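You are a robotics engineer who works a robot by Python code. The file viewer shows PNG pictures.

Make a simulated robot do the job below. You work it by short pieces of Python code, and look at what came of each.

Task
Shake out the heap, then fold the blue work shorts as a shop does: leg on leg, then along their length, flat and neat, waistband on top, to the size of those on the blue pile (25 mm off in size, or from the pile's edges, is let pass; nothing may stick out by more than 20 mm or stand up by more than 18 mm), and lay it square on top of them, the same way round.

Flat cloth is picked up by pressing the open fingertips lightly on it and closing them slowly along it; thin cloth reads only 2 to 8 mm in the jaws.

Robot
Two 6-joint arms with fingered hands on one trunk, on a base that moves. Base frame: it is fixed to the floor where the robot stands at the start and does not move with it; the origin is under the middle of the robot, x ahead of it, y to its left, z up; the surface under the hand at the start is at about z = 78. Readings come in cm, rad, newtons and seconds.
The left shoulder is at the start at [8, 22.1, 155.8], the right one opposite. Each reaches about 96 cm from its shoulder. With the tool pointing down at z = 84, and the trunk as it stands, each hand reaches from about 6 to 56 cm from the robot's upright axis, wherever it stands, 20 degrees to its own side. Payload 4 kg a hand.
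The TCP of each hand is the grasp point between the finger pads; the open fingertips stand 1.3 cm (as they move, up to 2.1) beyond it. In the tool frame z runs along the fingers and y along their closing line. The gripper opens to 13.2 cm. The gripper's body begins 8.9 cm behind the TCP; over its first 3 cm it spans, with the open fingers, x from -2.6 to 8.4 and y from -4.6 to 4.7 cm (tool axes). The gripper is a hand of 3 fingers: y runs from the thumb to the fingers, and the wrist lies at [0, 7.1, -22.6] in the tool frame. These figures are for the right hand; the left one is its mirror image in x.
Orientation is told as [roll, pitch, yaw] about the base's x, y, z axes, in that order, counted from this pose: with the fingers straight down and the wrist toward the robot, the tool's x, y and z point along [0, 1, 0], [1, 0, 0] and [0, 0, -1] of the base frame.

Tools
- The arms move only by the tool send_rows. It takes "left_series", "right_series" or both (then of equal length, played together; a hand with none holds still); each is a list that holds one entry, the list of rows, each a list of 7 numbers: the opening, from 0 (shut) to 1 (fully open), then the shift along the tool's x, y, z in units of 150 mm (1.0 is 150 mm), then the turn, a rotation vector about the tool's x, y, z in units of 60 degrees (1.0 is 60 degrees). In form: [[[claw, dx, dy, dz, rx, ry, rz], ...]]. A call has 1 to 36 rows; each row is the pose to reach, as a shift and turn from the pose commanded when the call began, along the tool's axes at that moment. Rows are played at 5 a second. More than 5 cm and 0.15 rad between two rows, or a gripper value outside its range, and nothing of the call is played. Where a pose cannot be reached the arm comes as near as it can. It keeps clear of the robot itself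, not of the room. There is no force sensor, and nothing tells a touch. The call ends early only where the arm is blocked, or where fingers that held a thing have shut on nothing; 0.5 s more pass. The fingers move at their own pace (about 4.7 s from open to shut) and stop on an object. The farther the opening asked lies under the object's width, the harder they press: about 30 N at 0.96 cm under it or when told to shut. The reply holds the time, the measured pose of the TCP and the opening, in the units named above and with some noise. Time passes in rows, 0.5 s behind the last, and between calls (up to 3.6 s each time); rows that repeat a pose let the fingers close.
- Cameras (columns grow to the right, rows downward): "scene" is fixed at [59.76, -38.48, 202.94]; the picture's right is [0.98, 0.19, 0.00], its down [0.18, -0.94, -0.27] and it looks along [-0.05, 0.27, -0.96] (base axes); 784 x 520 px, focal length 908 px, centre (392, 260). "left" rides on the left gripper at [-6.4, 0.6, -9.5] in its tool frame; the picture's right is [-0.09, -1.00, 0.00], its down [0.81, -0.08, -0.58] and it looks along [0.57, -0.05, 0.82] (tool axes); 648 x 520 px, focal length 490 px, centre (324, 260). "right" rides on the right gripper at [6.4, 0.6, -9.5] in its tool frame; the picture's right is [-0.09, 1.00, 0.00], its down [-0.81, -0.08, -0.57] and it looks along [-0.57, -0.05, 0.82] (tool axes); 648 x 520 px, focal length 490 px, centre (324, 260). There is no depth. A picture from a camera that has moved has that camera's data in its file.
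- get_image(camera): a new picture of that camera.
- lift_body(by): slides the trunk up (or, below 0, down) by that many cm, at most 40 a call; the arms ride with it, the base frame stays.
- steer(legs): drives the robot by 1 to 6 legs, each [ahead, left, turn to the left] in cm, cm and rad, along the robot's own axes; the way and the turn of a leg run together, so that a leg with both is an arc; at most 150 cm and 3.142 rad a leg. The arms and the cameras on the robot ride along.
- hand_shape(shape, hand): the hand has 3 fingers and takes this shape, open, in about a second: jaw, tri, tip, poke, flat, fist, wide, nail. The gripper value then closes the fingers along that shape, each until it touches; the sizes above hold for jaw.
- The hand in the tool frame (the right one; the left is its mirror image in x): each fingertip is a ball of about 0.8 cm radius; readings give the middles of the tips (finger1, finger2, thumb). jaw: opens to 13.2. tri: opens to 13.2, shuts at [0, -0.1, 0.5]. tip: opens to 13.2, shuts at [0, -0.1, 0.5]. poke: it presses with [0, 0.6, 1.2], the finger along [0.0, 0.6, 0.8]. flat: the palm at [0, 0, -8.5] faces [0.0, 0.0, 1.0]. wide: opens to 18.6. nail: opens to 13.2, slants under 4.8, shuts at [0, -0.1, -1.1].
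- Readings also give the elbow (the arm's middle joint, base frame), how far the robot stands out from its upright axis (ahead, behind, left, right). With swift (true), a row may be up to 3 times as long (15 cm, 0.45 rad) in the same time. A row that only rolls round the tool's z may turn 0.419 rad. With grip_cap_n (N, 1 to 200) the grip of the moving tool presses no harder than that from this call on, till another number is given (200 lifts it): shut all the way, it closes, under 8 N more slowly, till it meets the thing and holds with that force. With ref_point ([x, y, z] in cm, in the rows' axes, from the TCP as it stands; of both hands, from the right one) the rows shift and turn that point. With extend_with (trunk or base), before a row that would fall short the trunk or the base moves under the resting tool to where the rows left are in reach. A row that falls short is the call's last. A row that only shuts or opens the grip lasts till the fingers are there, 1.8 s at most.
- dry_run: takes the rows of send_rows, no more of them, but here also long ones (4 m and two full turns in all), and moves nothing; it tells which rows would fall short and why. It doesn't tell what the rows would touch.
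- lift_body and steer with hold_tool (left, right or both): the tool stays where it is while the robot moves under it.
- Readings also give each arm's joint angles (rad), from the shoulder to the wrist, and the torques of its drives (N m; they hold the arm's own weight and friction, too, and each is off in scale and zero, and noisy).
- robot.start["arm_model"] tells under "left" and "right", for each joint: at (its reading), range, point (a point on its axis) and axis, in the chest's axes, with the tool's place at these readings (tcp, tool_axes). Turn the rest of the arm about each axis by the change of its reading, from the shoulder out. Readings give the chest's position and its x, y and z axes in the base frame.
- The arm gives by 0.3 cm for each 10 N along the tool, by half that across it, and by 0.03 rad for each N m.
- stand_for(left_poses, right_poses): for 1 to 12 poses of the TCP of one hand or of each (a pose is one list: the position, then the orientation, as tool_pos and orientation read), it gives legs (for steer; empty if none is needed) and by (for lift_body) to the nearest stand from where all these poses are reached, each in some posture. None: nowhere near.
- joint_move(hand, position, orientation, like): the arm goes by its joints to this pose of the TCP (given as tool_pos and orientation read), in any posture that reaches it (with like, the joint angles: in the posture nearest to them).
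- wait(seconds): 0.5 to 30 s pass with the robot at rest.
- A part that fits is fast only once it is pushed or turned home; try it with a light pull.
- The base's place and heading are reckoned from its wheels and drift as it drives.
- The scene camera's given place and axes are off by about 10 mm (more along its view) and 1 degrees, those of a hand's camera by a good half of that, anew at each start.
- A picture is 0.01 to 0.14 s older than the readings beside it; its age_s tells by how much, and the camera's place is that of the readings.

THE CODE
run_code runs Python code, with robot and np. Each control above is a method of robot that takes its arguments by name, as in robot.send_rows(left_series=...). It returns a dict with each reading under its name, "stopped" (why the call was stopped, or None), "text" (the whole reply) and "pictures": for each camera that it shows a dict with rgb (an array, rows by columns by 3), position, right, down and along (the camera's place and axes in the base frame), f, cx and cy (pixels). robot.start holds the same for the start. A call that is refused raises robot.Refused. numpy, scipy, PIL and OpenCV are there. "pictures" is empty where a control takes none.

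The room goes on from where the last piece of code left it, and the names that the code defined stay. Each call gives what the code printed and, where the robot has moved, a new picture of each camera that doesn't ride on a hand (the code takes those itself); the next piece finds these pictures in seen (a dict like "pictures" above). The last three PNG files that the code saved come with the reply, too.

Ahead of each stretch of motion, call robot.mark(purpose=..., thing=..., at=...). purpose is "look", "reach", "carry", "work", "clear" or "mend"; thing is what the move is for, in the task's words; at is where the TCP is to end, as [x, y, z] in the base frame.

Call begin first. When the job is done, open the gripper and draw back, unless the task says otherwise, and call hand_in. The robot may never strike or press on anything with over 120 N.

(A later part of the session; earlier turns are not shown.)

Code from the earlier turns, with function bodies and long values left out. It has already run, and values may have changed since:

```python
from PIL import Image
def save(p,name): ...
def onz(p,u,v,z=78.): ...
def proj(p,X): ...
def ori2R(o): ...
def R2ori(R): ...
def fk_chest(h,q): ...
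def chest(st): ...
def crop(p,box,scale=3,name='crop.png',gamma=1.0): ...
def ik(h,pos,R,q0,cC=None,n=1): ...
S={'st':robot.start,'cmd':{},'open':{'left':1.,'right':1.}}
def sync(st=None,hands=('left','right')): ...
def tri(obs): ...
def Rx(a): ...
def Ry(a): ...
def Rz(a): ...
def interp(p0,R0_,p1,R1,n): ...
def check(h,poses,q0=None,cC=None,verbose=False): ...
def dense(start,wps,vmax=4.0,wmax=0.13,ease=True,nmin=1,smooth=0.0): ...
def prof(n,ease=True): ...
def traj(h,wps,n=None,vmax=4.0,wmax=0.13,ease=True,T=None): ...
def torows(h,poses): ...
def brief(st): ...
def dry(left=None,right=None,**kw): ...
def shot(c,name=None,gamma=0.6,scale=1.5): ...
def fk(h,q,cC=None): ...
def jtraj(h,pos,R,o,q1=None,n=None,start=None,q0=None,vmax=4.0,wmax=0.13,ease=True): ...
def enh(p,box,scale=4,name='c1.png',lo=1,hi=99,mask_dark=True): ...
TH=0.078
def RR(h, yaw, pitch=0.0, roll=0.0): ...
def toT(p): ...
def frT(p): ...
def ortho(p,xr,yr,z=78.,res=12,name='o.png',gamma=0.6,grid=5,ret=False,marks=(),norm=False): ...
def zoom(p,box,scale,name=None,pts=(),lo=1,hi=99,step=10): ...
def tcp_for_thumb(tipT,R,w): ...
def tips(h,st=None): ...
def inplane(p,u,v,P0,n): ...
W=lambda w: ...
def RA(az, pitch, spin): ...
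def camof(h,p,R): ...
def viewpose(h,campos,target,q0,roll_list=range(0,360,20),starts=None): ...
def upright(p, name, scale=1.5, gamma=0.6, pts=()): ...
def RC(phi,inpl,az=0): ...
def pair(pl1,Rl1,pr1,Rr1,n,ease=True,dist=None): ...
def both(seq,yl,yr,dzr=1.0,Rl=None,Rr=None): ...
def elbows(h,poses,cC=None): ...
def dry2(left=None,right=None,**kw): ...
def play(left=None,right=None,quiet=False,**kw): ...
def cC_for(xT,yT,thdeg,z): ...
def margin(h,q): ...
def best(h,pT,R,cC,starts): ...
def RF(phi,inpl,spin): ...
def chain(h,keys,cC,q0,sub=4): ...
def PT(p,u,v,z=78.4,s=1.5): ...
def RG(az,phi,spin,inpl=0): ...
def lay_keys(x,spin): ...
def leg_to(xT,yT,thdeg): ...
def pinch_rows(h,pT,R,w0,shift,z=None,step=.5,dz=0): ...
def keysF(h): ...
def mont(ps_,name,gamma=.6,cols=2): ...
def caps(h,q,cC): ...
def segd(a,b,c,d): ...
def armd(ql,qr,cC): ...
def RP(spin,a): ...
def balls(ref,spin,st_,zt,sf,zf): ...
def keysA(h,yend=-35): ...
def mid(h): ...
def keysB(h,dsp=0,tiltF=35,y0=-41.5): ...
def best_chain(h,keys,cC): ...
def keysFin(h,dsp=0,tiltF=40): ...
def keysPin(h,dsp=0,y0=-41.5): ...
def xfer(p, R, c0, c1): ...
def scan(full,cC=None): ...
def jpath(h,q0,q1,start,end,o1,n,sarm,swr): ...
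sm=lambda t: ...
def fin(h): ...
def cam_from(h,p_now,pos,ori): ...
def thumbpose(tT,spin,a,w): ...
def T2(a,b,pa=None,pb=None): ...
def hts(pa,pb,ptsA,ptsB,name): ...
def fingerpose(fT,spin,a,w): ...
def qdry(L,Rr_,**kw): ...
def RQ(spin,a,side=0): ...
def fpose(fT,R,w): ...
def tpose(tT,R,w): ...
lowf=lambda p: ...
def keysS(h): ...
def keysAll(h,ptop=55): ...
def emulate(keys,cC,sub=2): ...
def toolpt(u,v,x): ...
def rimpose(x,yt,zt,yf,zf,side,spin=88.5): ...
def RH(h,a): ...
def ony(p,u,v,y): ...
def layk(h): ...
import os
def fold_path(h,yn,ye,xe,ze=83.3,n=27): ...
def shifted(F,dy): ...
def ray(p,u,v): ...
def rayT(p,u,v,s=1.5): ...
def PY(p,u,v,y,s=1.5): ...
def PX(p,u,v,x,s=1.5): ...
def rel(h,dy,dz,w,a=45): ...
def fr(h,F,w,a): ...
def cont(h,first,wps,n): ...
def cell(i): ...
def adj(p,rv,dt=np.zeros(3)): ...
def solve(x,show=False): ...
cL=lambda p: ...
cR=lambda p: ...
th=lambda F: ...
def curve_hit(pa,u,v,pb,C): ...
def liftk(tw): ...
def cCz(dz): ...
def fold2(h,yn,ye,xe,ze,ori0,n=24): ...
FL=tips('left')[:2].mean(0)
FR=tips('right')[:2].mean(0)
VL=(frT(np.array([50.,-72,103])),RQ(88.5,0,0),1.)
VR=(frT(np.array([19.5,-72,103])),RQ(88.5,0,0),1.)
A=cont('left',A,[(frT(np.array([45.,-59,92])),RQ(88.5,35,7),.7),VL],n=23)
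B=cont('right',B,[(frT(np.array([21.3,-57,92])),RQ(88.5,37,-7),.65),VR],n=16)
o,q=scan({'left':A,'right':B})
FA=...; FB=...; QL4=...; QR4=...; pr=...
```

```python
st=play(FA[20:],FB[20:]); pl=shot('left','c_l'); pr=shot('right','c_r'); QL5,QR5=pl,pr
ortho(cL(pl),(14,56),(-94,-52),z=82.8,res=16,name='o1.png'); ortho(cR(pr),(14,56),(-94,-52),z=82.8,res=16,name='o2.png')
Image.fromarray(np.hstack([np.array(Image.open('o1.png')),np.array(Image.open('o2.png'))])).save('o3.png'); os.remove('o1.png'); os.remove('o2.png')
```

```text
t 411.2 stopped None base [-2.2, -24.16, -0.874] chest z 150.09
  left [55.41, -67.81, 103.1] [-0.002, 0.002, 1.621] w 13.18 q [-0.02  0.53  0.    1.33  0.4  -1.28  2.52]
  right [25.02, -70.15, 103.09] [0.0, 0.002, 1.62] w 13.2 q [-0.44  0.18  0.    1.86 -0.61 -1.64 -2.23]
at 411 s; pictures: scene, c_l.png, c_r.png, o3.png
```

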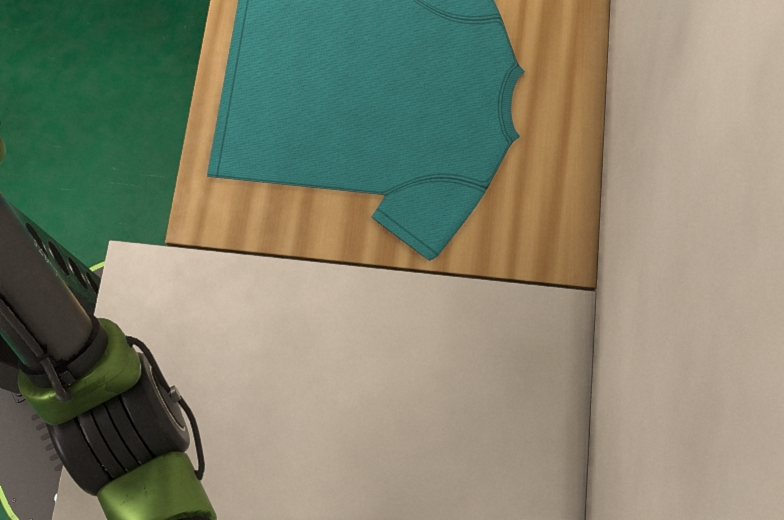

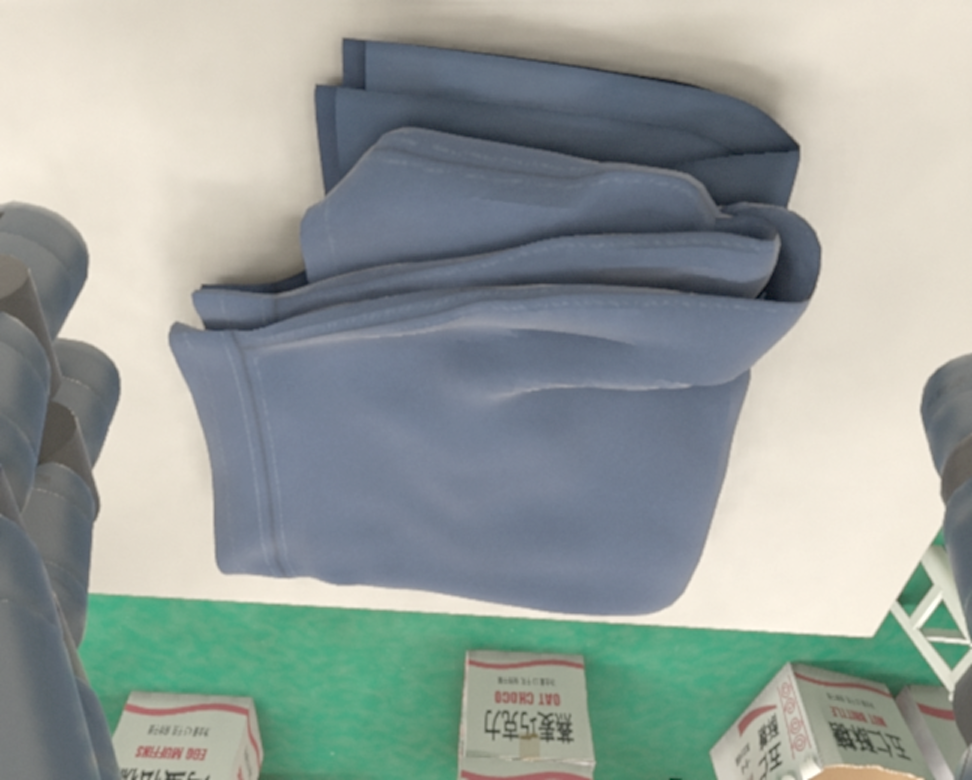

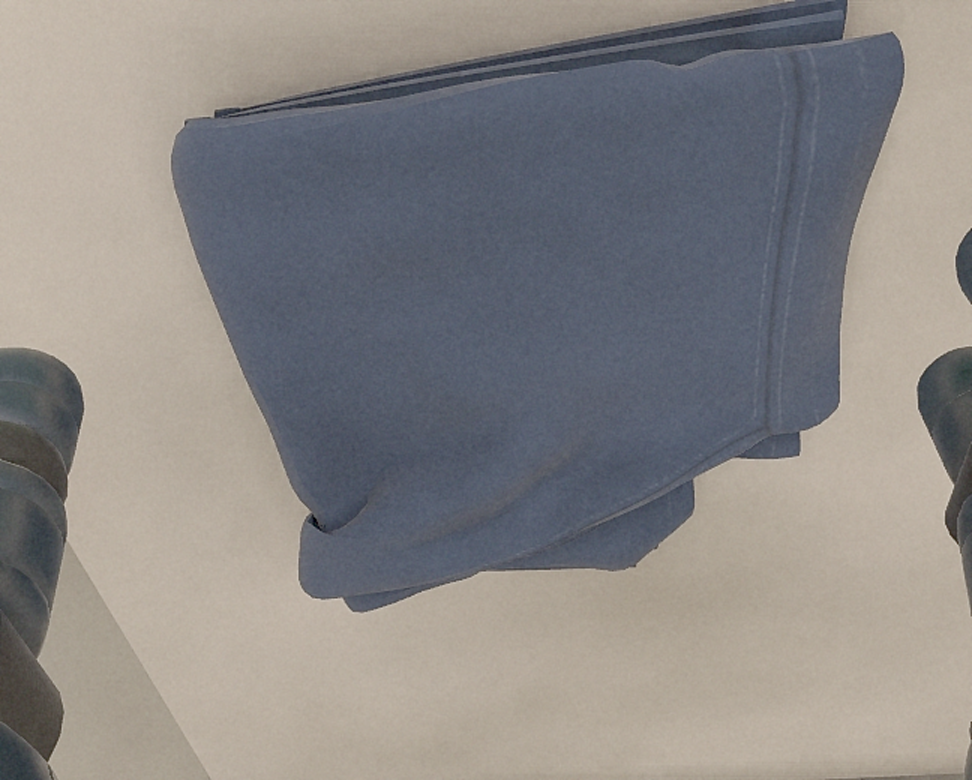

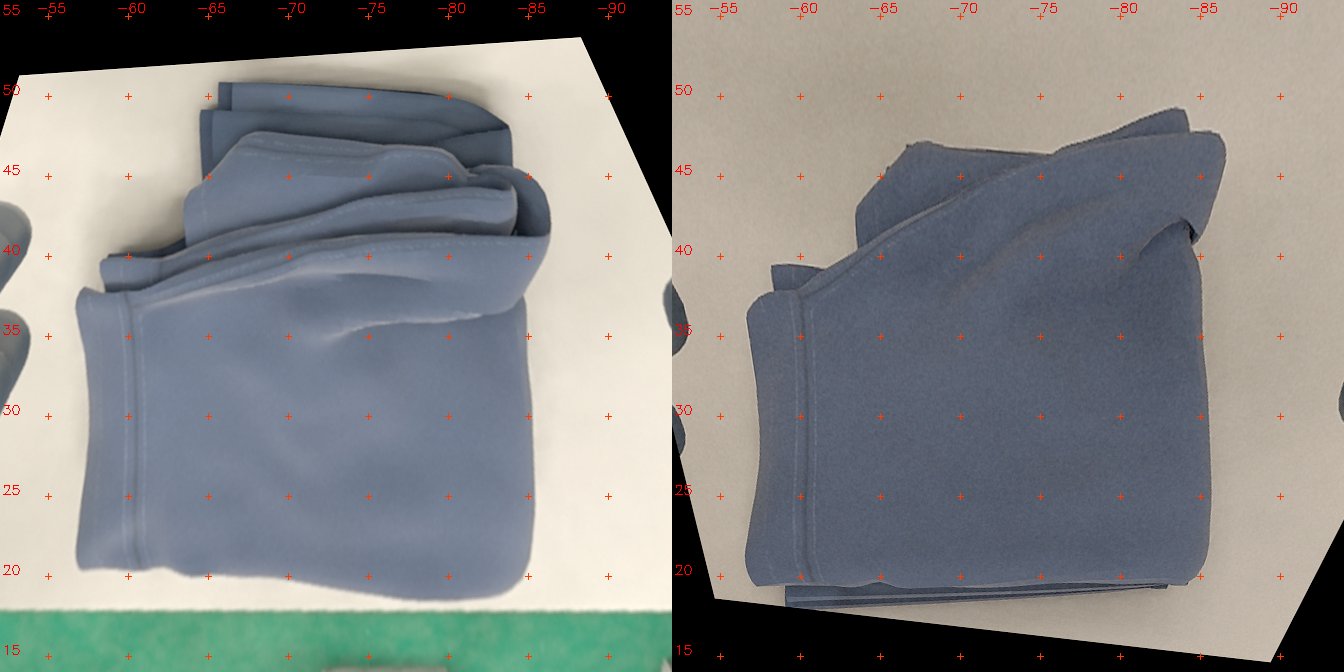

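```python
a=zoom(QL4,(240,0,440,200),3.6,None,step=20); b=zoom(QL5,(170,50,370,250),3.6,None,step=20)
Image.fromarray(np.hstack([a,b])).save('z1.png')
a=zoom(QL4,(448,0,648,200),3.6,None,step=20); b=zoom(QL5,(380,80,580,280),3.6,None,step=20)
Image.fromarray(np.hstack([a,b])).save('z2.png')
a=zoom(QR5,(180,290,500,430),4,None,step=20); b=zoom(QR4,(140,320,460,460),4,None,step=20)
Image.fromarray(np.vstack([a,b])).save('z3.png')
```

```text
at 411 s; pictures: z1.png, z2.png, z3.png
```

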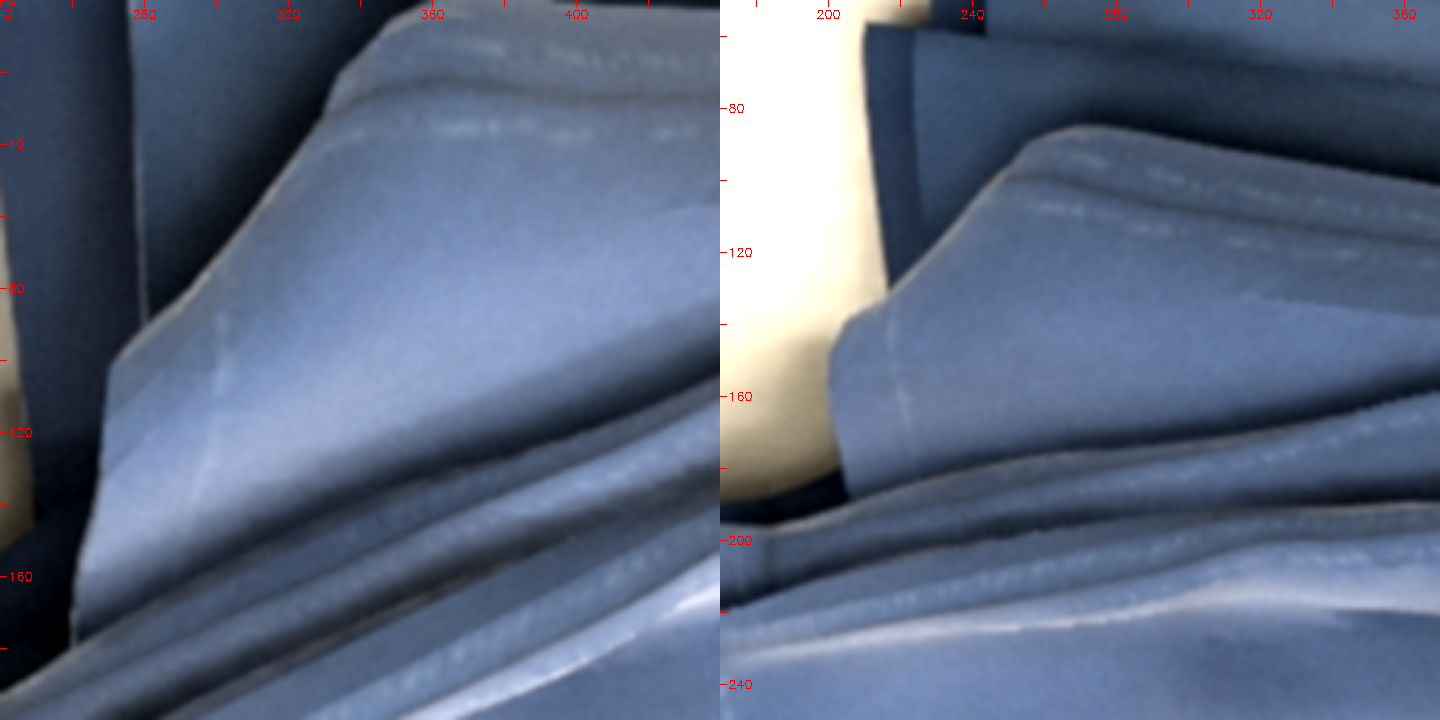

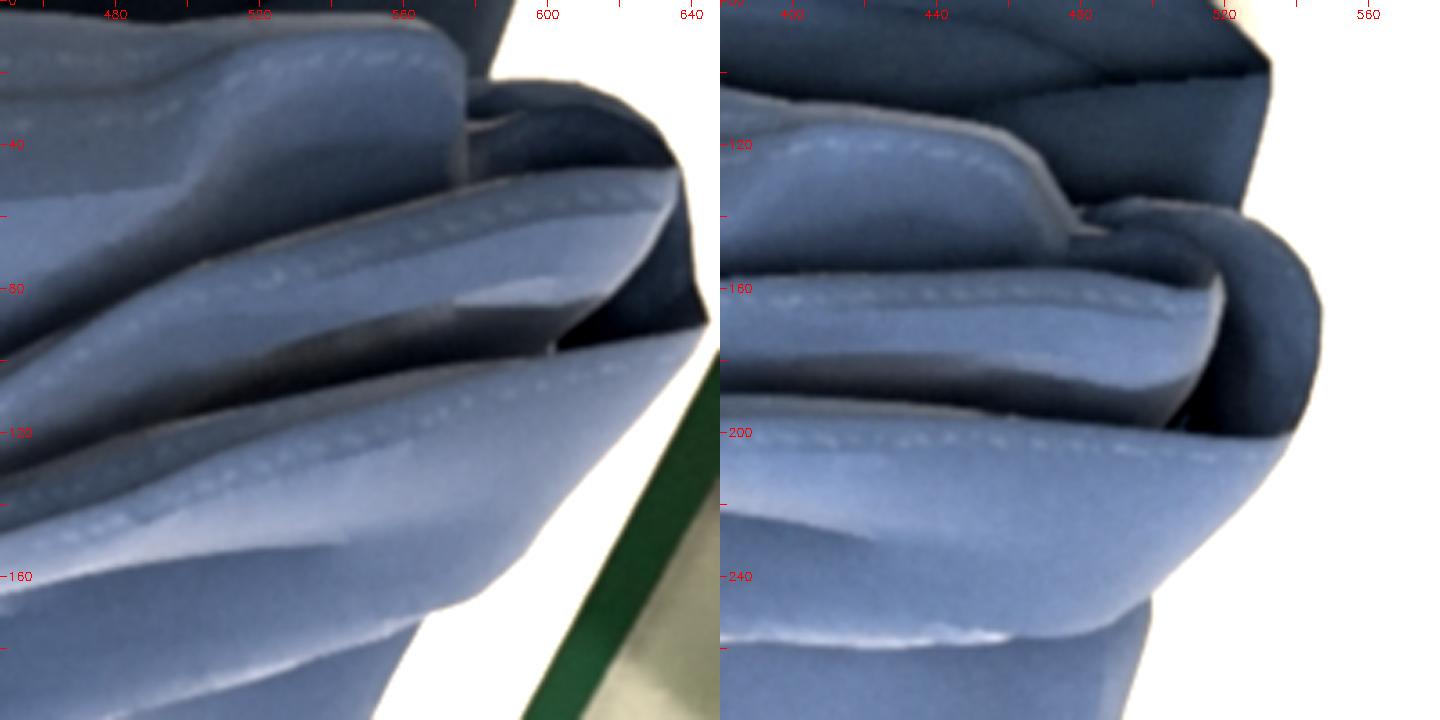

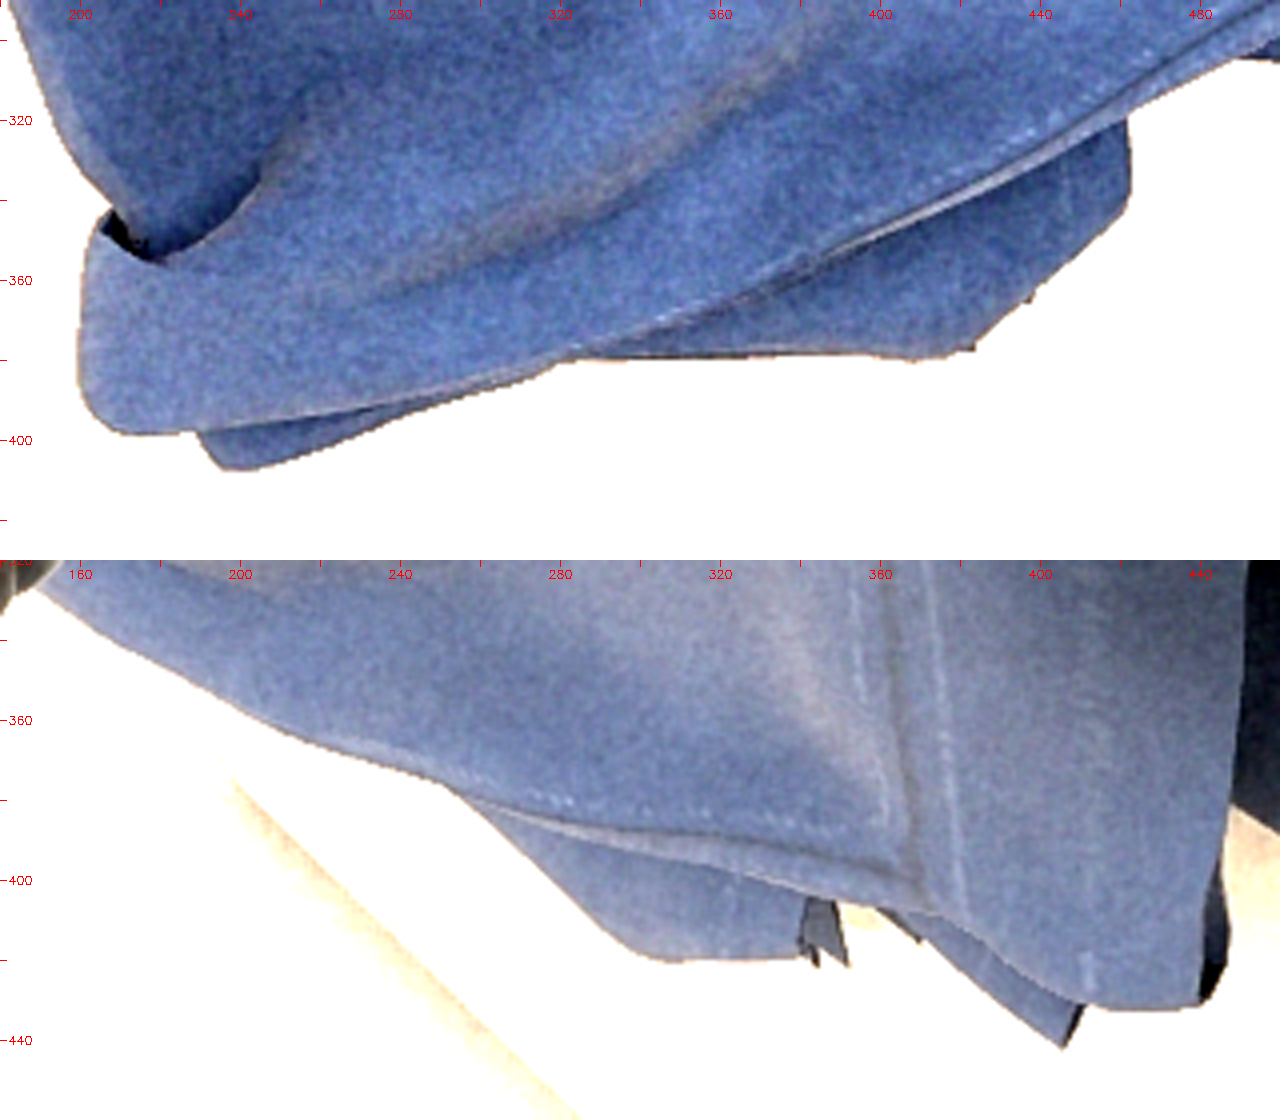

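```python
def TT(*obs):
    o=[((cL(p) if c=='L' else cR(p)),u,v) for c,p,u,v in obs]; X,e=tri(o); return np.round(toT(X),1),np.round(np.concatenate(e),0)
print('ear hem end',TT(('L',QL4,270,101),('L',QL5,204,140),('R',QR5,462,341),('R',QR4,340,418)))
print('ear side end',TT(('L',QL5,262,87),('R',QR5,412,380),('R',QR4,303,419)))
print('hem under top',TT(('L',QL4,260,178),('L',QL5,205,188)))
print('inner nose',TT(('L',QL4,636,47),('L',QL5,518,157),('R',QR5,237,406)))
print('outer nose',TT(('L',QL4,644,89),('L',QL5,537,201),('R',QR5,207,397)))
print('pleat',TT(('L',QL4,578,166),('L',QL5,488,252),('R',QR5,205,347)))
print('inner kink',TT(('L',QL4,578,36),('L',QL5,480,143)))
print('inner hump',TT(('L',QL4,565,8),('L',QL5,458,116)))
print('outer low',TT(('L',QL4,600,22),('L',QL5,500,136)))
print('pile top hem corner',TT(('L',QL5,224,58),('R',QR5,437,365)),TT(('L',QL5,224,58),('R',QR5,423,377)),TT(('L',QL5,210.5,57),('R',QR5,437,365)))
q=cL(QL5)
for n_,(u,v,z) in {'low up':(210.5,57,78.7),'low lo':(229,26,78.3),'top up':(224,58,80.1),'top lo':(244,27,79.7),'nose far':(533,98,80.3),'nose':(525,137,80.3)}.items(): print(n_,np.round(toT(onz(q,u,v,z)),1))
print('near rim',TT(('R',QR4,460,62),('R',QR5,593,22),('L',QL5,147,381)),'far rim',TT(('R',QR4,440,430),('R',QR5,555,275),('L',QL5,115,217)),'inner rim',TT(('R',QR4,406,442),('R',QR5,532,303),('L',QL5,130,195),('L',QL4,159,213)))
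```

```text
ear hem end (array([ 43.8, -63.6,  82.2]), array([-1.,  4., -1.,  1., -3.,  3.,  3., -0.]))
ear side end (array([ 47.5, -67.5,  82.6]), array([ 1.,  1.,  1.,  2.,  1., -1.]))
hem under top (array([ 40. , -63.3,  81.7]), array([-0., -2., -0.,  1.]))
inner nose (array([ 45.4, -82.6,  85.7]), array([ 0., -2., -2.,  2., -1.,  0.]))
outer nose (array([ 43.1, -84.4,  86.4]), array([ 2., -0., -0.,  0.,  1., -1.]))
pleat (array([ 38.4, -83.1,  85.5]), array([ 4., -5.,  3.,  5.,  5., -3.]))
inner kink (array([ 45.3, -81.1,  83.4]), array([ 0., -0., -0.,  0.]))
inner hump (array([ 46.8, -79.4,  83.2]), array([ 0., -1., -0.,  1.]))
outer low (array([ 46. , -82.1,  83.6]), array([ 0.,  0.,  0., -0.]))
pile top hem corner (array([ 48.5, -64.9,  80. ]), array([2., 0., 1., 0.])) (array([ 48.8, -65.7,  81.3]), array([12.,  1.,  8.,  1.])) (array([ 48.5, -64.5,  80.1]), array([8., 0., 6., 0.]))
low up [ 48.2 -63.6  78.7]
low lo [ 50.  -64.9  78.3]
top up [ 48.5 -64.8  80.1]
top lo [ 50.3 -66.   79.7]
nose far [ 47.5 -84.8  80.3]
nose [ 44.8 -85.1  80.3]
near rim (array([ 19.6, -56.9,  82.1]), array([8., 4., 3., 1., 4., 1.])) far rim (array([ 37.4, -56.6,  82. ]), array([-0.,  0., -1., -0., -1.,  0.])) inner rim (array([ 39.7, -58.2,  82.5]), array([ 1., -1., -1.,  1., -1., -1.,  1.,  3.]))
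at 411 s; pictures: none, as the robot has not moved
```

```python
R45=RH('left',46)
A=traj('left',[(frT(np.array([47.,-64,94.])),RQ(88.5,26,6),W(8)),fpose(np.array([43.6,-60.0,83.0]),RH('left',43),5.2),fpose(np.array([43.2,-61.6,80.5]),R45,4.8),fpose(np.array([43.1,-63.3,80.2]),R45,4.8)],n=19,T=[6,5,2.5,1.7])
B=[S['cmd']['right']+(1.,)]*len(A)
o,q=scan({'left':A,'right':B}); print(np.round(o[:,0],1),o[:,1].max(),o[:,2].max()); print(th(A)[-7:])
if dry2(A,None):
    robot.mark(purpose='mend',thing='blue work shorts (tucked-under hem corner)',at=np.round(A[-1][0],1).tolist())
    st=play(A,None); pl=shot('left','b_l'); pr=shot('right','b_r'); print(tips('left'))
```

```text
[16.1 17.5 18.9 19.7 20.5 21.5 22.7 23.9 24.  24.3 24.6 25.  25.6 25.9 26.1 26.3 26.1 25.8 25.7] 1.5233900060151853e-09 0.06777527375131873
[[43.7, -65.2, 88.3], [43.4, -65.2, 87.2], [43.3, -65.6, 86.3], [43.1, -66.0, 85.5], [43.1, -66.7, 85.1], [43.0, -67.4, 85.0], [43.0, -67.8, 84.9]]
t 415.6 stopped None base [-2.19, -24.16, -0.874] chest z 150.1
  left [48.23, -61.41, 83.47] [0.143, 0.803, 1.625] w 4.61 q [ 0.21  0.18  0.    0.88  1.84 -1.    1.1 ]
  right [24.96, -70.03, 103.15] [0.0, 0.003, 1.62] w 13.2 q [-0.43  0.18  0.    1.85 -0.61 -1.64 -2.23]
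  off left 0.68 [0.16 0.2  0.62]
[[ 44.49 -63.21  80.64]
 [ 42.14 -63.4   81.54]
 [ 43.09 -67.49  85.59]]
at 416 s; pictures: scene, b_l.png, b_r.png
```

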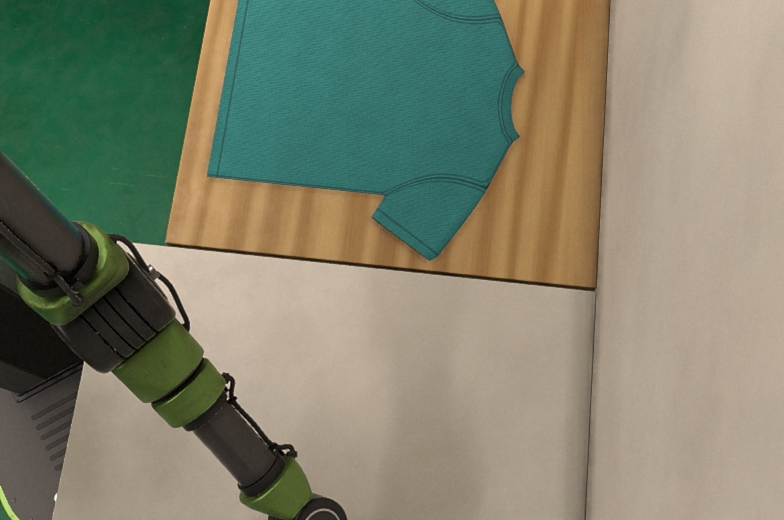

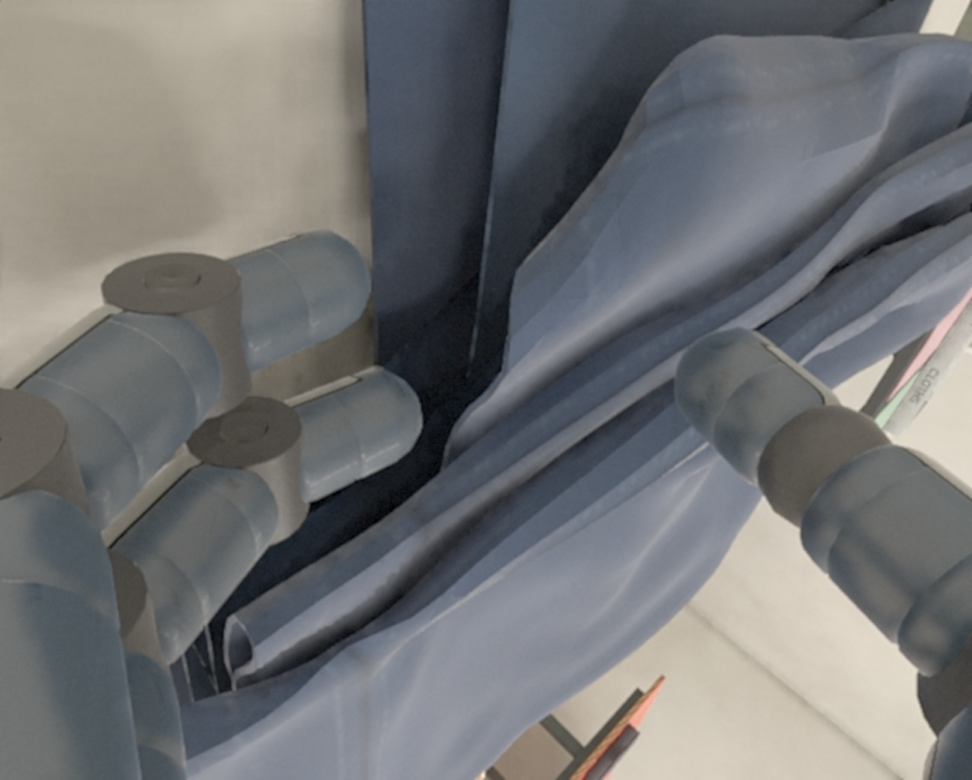

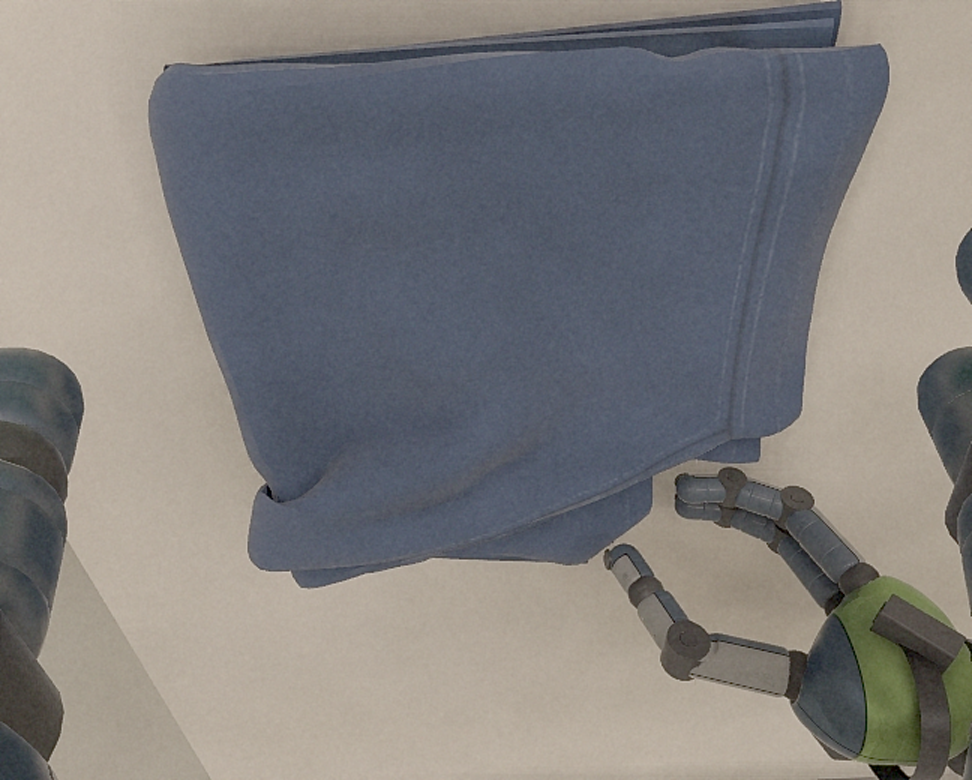

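```python
q=cR(pr); q0=cR(QR5)
for n_,(a,b,z) in {'near rim':((892,33),(882,44),82.2),'near nose':((186,122),(168,66),81.5),'ear':((310,597),(260,568),86),'inner rim':((799,455),(760,461),82.4),'pile top rim':((843,12),(838,18),80.3),'pile low rim':((846,2),(841,3),78.8),'hem ear':((693,512),(652,512),82.2),'side ear':((618,570),(572,564),82.6)}.items():
    P0,P1=PT(q0,*a,z),PT(q,*b,z); print(n_,np.round(P0,1),np.round(P1,1),np.round(P1-P0,1)[:2])
q=cL(pl)
for n_,(u,v,z) in {'low hem a':(364,0,78.7),'low hem b':(378,360,78.7),'top hem a':(511,0,80.1),'top hem b':(472,370,80.1),'my hem':(517,270,82.2),'my hem2':(447,460,81.7),'inner rim':(230,618,82.4)}.items(): print(n_,np.round(PT(q,u,v,z),1))
print(S['st']['left_fingertips'],S['st'].get('left_joint torques'))
ortho(cR(pr),(14,56),(-94,-52),z=82.8,res=18,name='o3.png')
```

```text
near rim [ 19.5 -57.   82.2] [ 19.8 -57.2  82.2] [ 0.3 -0.2]
near nose [ 19.8 -84.7  81.5] [ 17.6 -84.6  81.5] [-2.2  0.1]
ear [ 43.9 -84.7  86. ] [ 41.3 -86.7  86. ] [-2.5 -2. ]
inner rim [ 39.8 -58.   82.4] [ 39.9 -59.9  82.4] [ 0.2 -1.9]
pile top rim [ 18.9 -58.1  80.3] [ 19.1 -58.2  80.3] [ 0.1 -0.1]
pile low rim [ 18.8 -57.5  78.8] [ 18.8 -57.6  78.8] [-0.  -0.1]
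hem ear [ 43.5 -63.3  82.2] [ 43.2 -65.5  82.2] [-0.3 -2.2]
side ear [ 47.4 -67.6  82.6] [ 46.6 -70.2  82.6] [-0.8 -2.6]
low hem a [ 47.3 -65.8  78.7]
low hem b [ 39.7 -65.8  78.7]
top hem a [ 47.4 -67.7  80.1]
top hem b [ 39.4 -67.5  80.1]
my hem [ 44.  -66.2  82.2]
my hem2 [ 39.3 -65.3  81.7]
inner rim [ 40.2 -60.   82.4]
[[-1.23, 3.29, 0.5], [1.15, 2.47, 0.39], [0.1, -3.27, 0.35]] [-2.1, 5.93, -2.49, 1.68, -0.92, 0.78, -0.33]
at 416 s; pictures: o3.png
```

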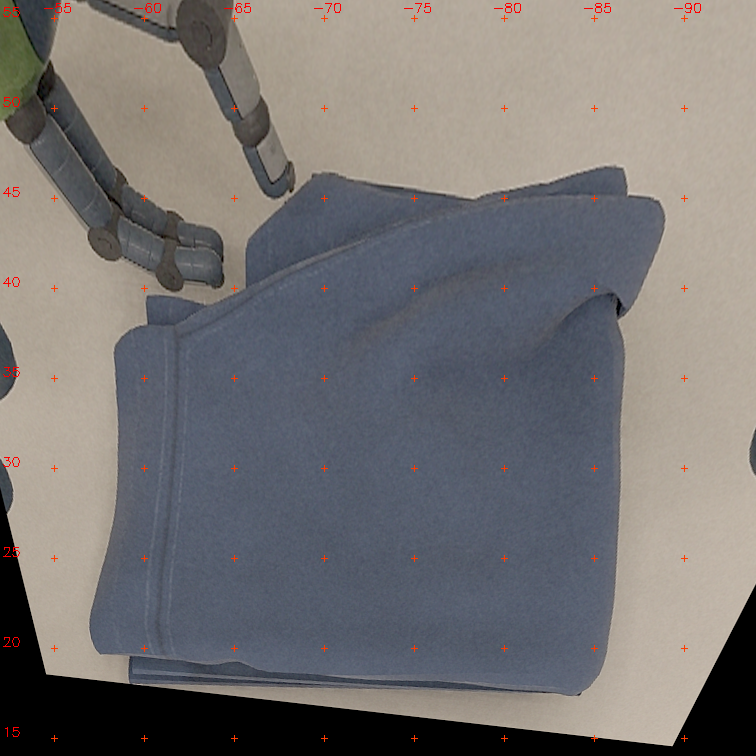

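```python
A=[fpose(np.array(F),R45,4.8) for F in [(43.1,-63.1,80.45),(43.12,-62.6,80.55),(43.16,-62.0,80.55),(43.2,-61.4,80.55),(43.22,-61.05,80.6),(43.22,-60.95,81.1),(43.2,-60.95,81.8)]]
if dry2(A,None):
    robot.mark(purpose='mend',thing='blue pile (turn it back to its place)',at=np.round(A[-1][0],1).tolist())
    st=play(A,None); pl=shot('left','b_l'); pr=shot('right','b_r'); print(tips('left'),st['left_fingertips'])
    q=cL(pl)
```

```text
t 417.6 stopped None base [-2.2, -24.16, -0.874] chest z 150.09
  left [48.04, -59.18, 84.5] [0.14, 0.806, 1.625] w 4.83 q [ 0.25  0.1   0.    1.02  1.78 -1.03  1.18]
  right [25.02, -70.16, 103.11] [0.002, 0.002, 1.62] w 13.2 q [-0.43  0.18  0.    1.86 -0.61 -1.64 -2.23]
[[ 44.44 -60.99  81.58]
 [ 42.01 -60.73  81.93]
 [ 43.08 -65.24  86.63]] [[-1.21, 3.34, 0.58], [1.26, 3.23, 0.53], [0.1, -3.27, 0.35]]
at 418 s; pictures: scene, b_l.png, b_r.png
```

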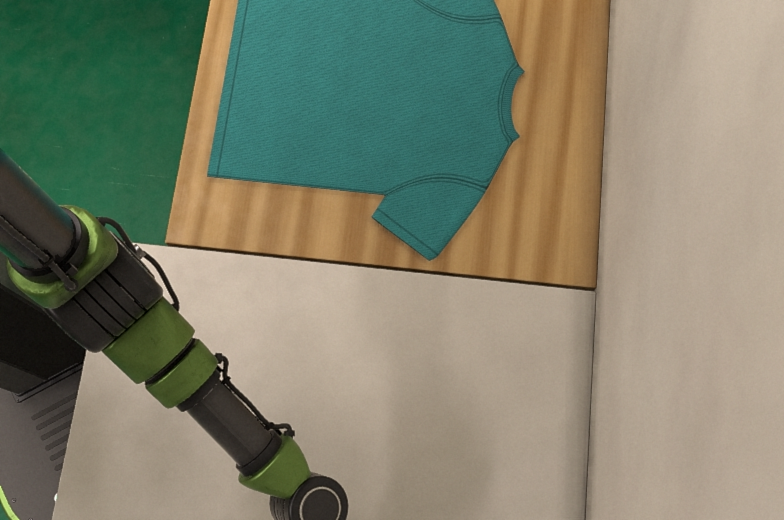

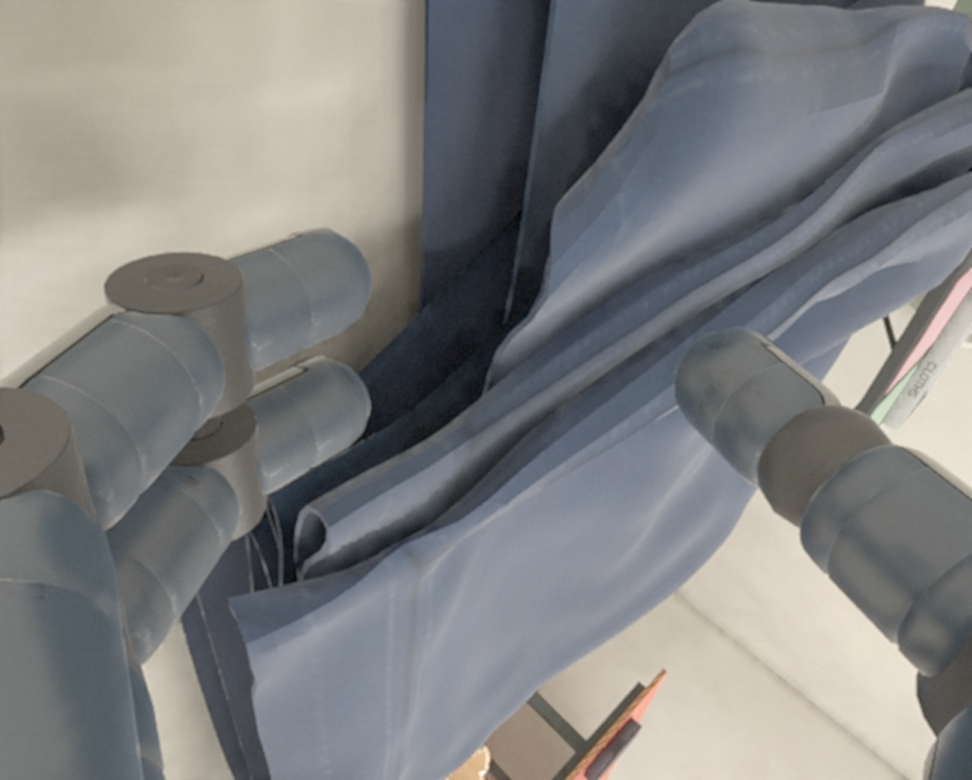

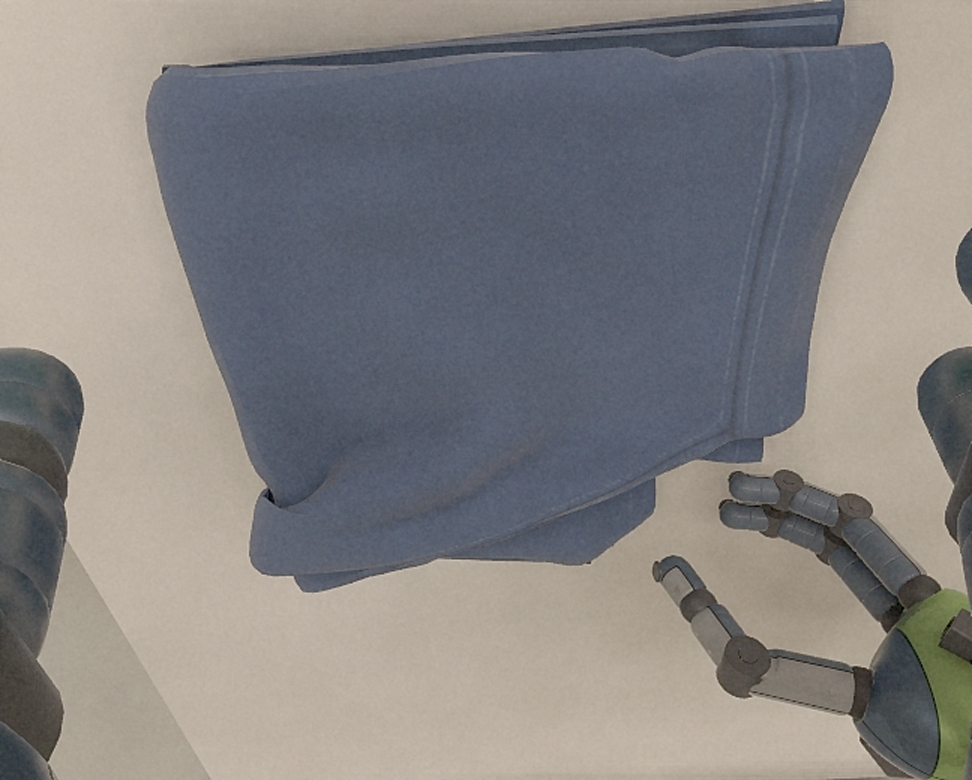

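```python
QL6,QR6=pl,pr
PS=(-3.8,-39.4,-65,142.); cS=cC_for(*PS); cN=chest(S['st'])
ql=np.array(S['st']['left_joint angles'])
for sd in (15,-15): print(sd,np.round(Rz(-TH)@RQ(-5,0,sd)@np.array([0,0,-1.]),2))
for nm,P,R in [('pre',[46,-73,93],RQ(-5,5,-10)),('P1',[45.5,-73.5,82.6],RQ(-5,10,-10)),('P2',[42,-83,84],RQ(-5,0,-15)),('P2b',[47,-84,84],RQ(-5,0,-15)),('P2c',[47,-84,84],RQ(-5,20,-15)),('P2d',[45,-84,84],RQ(-5,40,-25))]:
    q,e=ik('left',frT(P),R,np.array([0,.4,0,1.2,.4,-1.2,1.2]),cS); print(nm,np.round(q,2),round(e,2))
pre=xfer(frT([46.5,-73,94]),RQ(-5,5,-10),cS,cN); print(toT(pre[0]))
```

```text
15 [-0.02 -0.26  0.97]
-15 [0.02 0.26 0.97]
pre [ 0.37  0.14  0.    1.73  0.76 -2.01  1.03] 6.48
P1 [ 0.39  0.28  0.    1.26  0.72 -2.01  0.82] 2.51
P2 [ 0.2   0.33  0.    1.28  0.7  -1.89  0.88] 0.0
P2b [ 0.26  0.46  0.    1.09  0.67 -1.88  0.79] 0.0
P2c [ 0.35  0.77  0.    0.44  0.84 -1.9   0.63] 0.0
P2d [ 0.42  0.8   0.    0.21  1.09 -1.92  0.52] 2.23
[ 51.36 -47.96 101.96]
at 418 s; pictures: none, as the robot has not moved
```

```python
PP=[('pre',[46,-73,91],RQ(-5,0,-20)),('P1',[45.5,-73.5,82.6],RQ(-5,8,-12)),('P1up',[46.5,-73.5,86.5],RQ(-5,8,-12)),('P2',[42,-83,86],RQ(-5,0,-18)),('P2b',[47,-84,83.5],RQ(-5,0,-18))]
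for f in (0,.4,.7,1.):
    for cz in (138,142,146,150):
        ps=(-4.1+.3*f,-23.9-15.5*f,-54.5-10.5*f,cz); c_=cC_for(*ps); row=[]
        for nm,P,R in PP:
            q,e=ik('left',frT(P),R,np.array([0,.4,0,1.2,.4,-1.2,1.2]),c_); row.append('%s el%.2f w%.2f%s'%(nm,q[3],q[5],'' if e<.05 else ' X'))
        print(np.round(ps,1),row)
```

```text
[ -4.1 -23.9 -54.5 138. ] ['pre el1.10 w-1.92', 'P1 el0.21 w-1.64 X', 'P1up el0.44 w-1.80', 'P2 el0.21 w-1.45 X', 'P2b el0.21 w-1.36 X']
[ -4.1 -23.9 -54.5 142. ] ['pre el0.98 w-1.83', 'P1 el0.21 w-1.55 X', 'P1up el0.21 w-1.64 X', 'P2 el0.21 w-1.36 X', 'P2b el0.21 w-1.28 X']
[ -4.1 -23.9 -54.5 146. ] ['pre el0.83 w-1.74', 'P1 el0.21 w-1.46 X', 'P1up el0.21 w-1.55 X', 'P2 el0.21 w-1.27 X', 'P2b el0.21 w-1.20 X']
[ -4.1 -23.9 -54.5 150. ] ['pre el0.60 w-1.61', 'P1 el0.21 w-1.37 X', 'P1up el0.21 w-1.46 X', 'P2 el0.21 w-1.19 X', 'P2b el0.21 w-1.12 X']
[ -4.  -30.1 -58.7 138. ] ['pre el1.45 w-2.01 X', 'P1 el0.95 w-1.96', 'P1up el1.05 w-2.01 X', 'P2 el0.97 w-1.78', 'P2b el0.50 w-1.63']
[ -4.  -30.1 -58.7 142. ] ['pre el1.33 w-1.99', 'P1 el0.77 w-1.85', 'P1up el0.91 w-1.96', 'P2 el0.80 w-1.68', 'P2b el0.21 w-1.44 X']
[ -4.  -30.1 -58.7 146. ] ['pre el1.22 w-1.91', 'P1 el0.44 w-1.69', 'P1up el0.70 w-1.84', 'P2 el0.55 w-1.54', 'P2b el0.21 w-1.35 X']
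[ -4.  -30.1 -58.7 150. ] ['pre el1.08 w-1.81', 'P1 el0.21 w-1.51 X', 'P1up el0.21 w-1.60 X', 'P2 el0.21 w-1.34 X', 'P2b el0.21 w-1.25 X']
[ -3.9 -34.8 -61.8 138. ] ['pre el1.68 w-2.01 X', 'P1 el1.24 w-2.01 X', 'P1up el1.36 w-2.01 X', 'P2 el1.26 w-1.90', 'P2b el0.97 w-1.83']
[ -3.9 -34.8 -61.8 142. ] ['pre el1.56 w-2.01 X', 'P1 el1.07 w-1.99', 'P1up el1.19 w-2.01 X', 'P2 el1.14 w-1.81', 'P2b el0.80 w-1.72']
[ -3.9 -34.8 -61.8 146. ] ['pre el1.42 w-2.00', 'P1 el0.89 w-1.88', 'P1up el1.03 w-1.99', 'P2 el0.99 w-1.72', 'P2b el0.52 w-1.57']
[ -3.9 -34.8 -61.8 150. ] ['pre el1.30 w-1.92', 'P1 el0.63 w-1.74', 'P1up el0.84 w-1.87', 'P2 el0.79 w-1.60', 'P2b el0.21 w-1.37 X']
[ -3.8 -39.4 -65.  138. ] ['pre el1.86 w-2.01 X', 'P1 el1.48 w-2.01 X', 'P1up el1.60 w-2.01 X', 'P2 el1.48 w-2.00', 'P2b el1.24 w-1.94']
[ -3.8 -39.4 -65.  142. ] ['pre el1.74 w-2.01 X', 'P1 el1.31 w-2.01 X', 'P1up el1.45 w-2.01 X', 'P2 el1.37 w-1.91', 'P2b el1.10 w-1.85']
[ -3.8 -39.4 -65.  146. ] ['pre el1.61 w-2.01 X', 'P1 el1.13 w-2.00', 'P1up el1.27 w-2.01 X', 'P2 el1.24 w-1.82', 'P2b el0.94 w-1.75']
[ -3.8 -39.4 -65.  150. ] ['pre el1.46 w-2.01', 'P1 el0.94 w-1.88', 'P1up el1.09 w-1.99', 'P2 el1.09 w-1.73', 'P2b el0.70 w-1.61']
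at 418 s; pictures: none, as the robot has not moved
```

```python
PS=(-3.8,-39.4,-65,150.1); cS=cC_for(*PS); cN=chest(S['st'])
pre=xfer(frT([46.5,-72.5,91.5]),RQ(-5,-6,-24),cS,cN); print(toT(pre[0]))
A=traj('left',[(frT([44.5,-59.5,88]),RQ(76,38,6),W(4.8)),(*pre,W(4.6))],n=15,T=[3.5,10])
B=[S['cmd']['right']+(1.,)]*len(A)
o,q=scan({'left':A,'right':B}); print(np.round(o[:,0],1),o[:,1].max(),o[:,2].max(),np.round(q['left'],2)); print(th(A)[:6])
q,e=ik('right',*S['cmd']['right'],np.array(S['st']['right_joint angles']),cS); print(np.round(q,2),e)
if dry2(A,None):
    robot.mark(purpose='mend',thing='blue work shorts (tucked-under hem corner)',at=np.round(frT([46.5,-72.5,91.5]),1).tolist())
    st=play(A,None)
    st=robot.steer(legs=[leg_to(*PS[:3])],hold_tool='right'); sync(st); brief(st); print(st['text'][:300])
    b=st['robot x, y, heading']; print(toT([b[0],b[1],0]),np.degrees(b[2]-TH)); print({h:toT(S['cmd'][h][0]) for h in ('left','right')})
    pl=shot('left','b_l'); pr=shot('right','b_r')
```

```text
[ 51.25 -47.46  91.36]
[26.2 26.4 26.7 26.9 27.5 28.3 29.  29.3 29.4 29.5 29.5 29.6 29.6 29.6 29.6] 9.503412596685422e-10 0.13903314571554207 [ 0.45  0.1   0.    1.57  0.66 -1.95  0.58]
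[[43.2, -65.1, 86.9], [43.3, -64.3, 87.6], [43.5, -63.4, 88.5], [43.7, -62.5, 89.5], [43.9, -61.3, 89.9], [44.2, -60.0, 90.0]]
[-0.92  0.13  0.    1.9  -0.7  -1.81 -2.02] 3.3009509826004916e-14
t 421.0 stopped None base [-2.2, -24.16, -0.874] chest z 150.09
  left [54.77, -43.21, 91.4] [-0.422, -0.103, 0.171] w 4.66 q [ 0.46  0.08  0.    1.59  0.67 -1.95  0.58]
  right [25.02, -70.14, 103.1] [0.002, 0.002, 1.62] w 13.2 q [-0.43  0.18  0.    1.86 -0.61 -1.64 -2.23]
t 424.6 stopped None base [-0.62, -39.95, -1.064] chest z 150.09
  left [51.81, -68.75, 91.38] [-0.421, -0.101, -0.009] w 4.66 q [ 0.46  0.08  0.    1.59  0.67 -1.95  0.58]
  right [25.07, -70.34, 103.13] [0.005, 0.0, 1.621] w 13.2 q [-0.93  0.14  0.    1.91 -0.71 -1.82 -2.02]
t: 424.6
left_tool_pos: [51.81, -68.75, 91.38]
left_orientation: [-0.421, -0.101, -0.009]
left_gripper_width: 4.66
left_shape: jaw
left_fingertips: [[-1.16, 3.21, 0.6], [1.19, 3.19, 0.58], [0.1, -3.27, 0.35]]
left_joint angles: [0.461, 0.084, 0.0, 1.587, 0.67, -1.951, 0.583]
left_joint torques: [-0.
[ -3.73 -39.78   0.  ] -65.43178020394002
{'left': array([ 46.3 , -72.58,  91.38]), 'right': array([ 19.51, -72.08, 103.13])}
at 425 s; pictures: scene, b_l.png, b_r.png
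```

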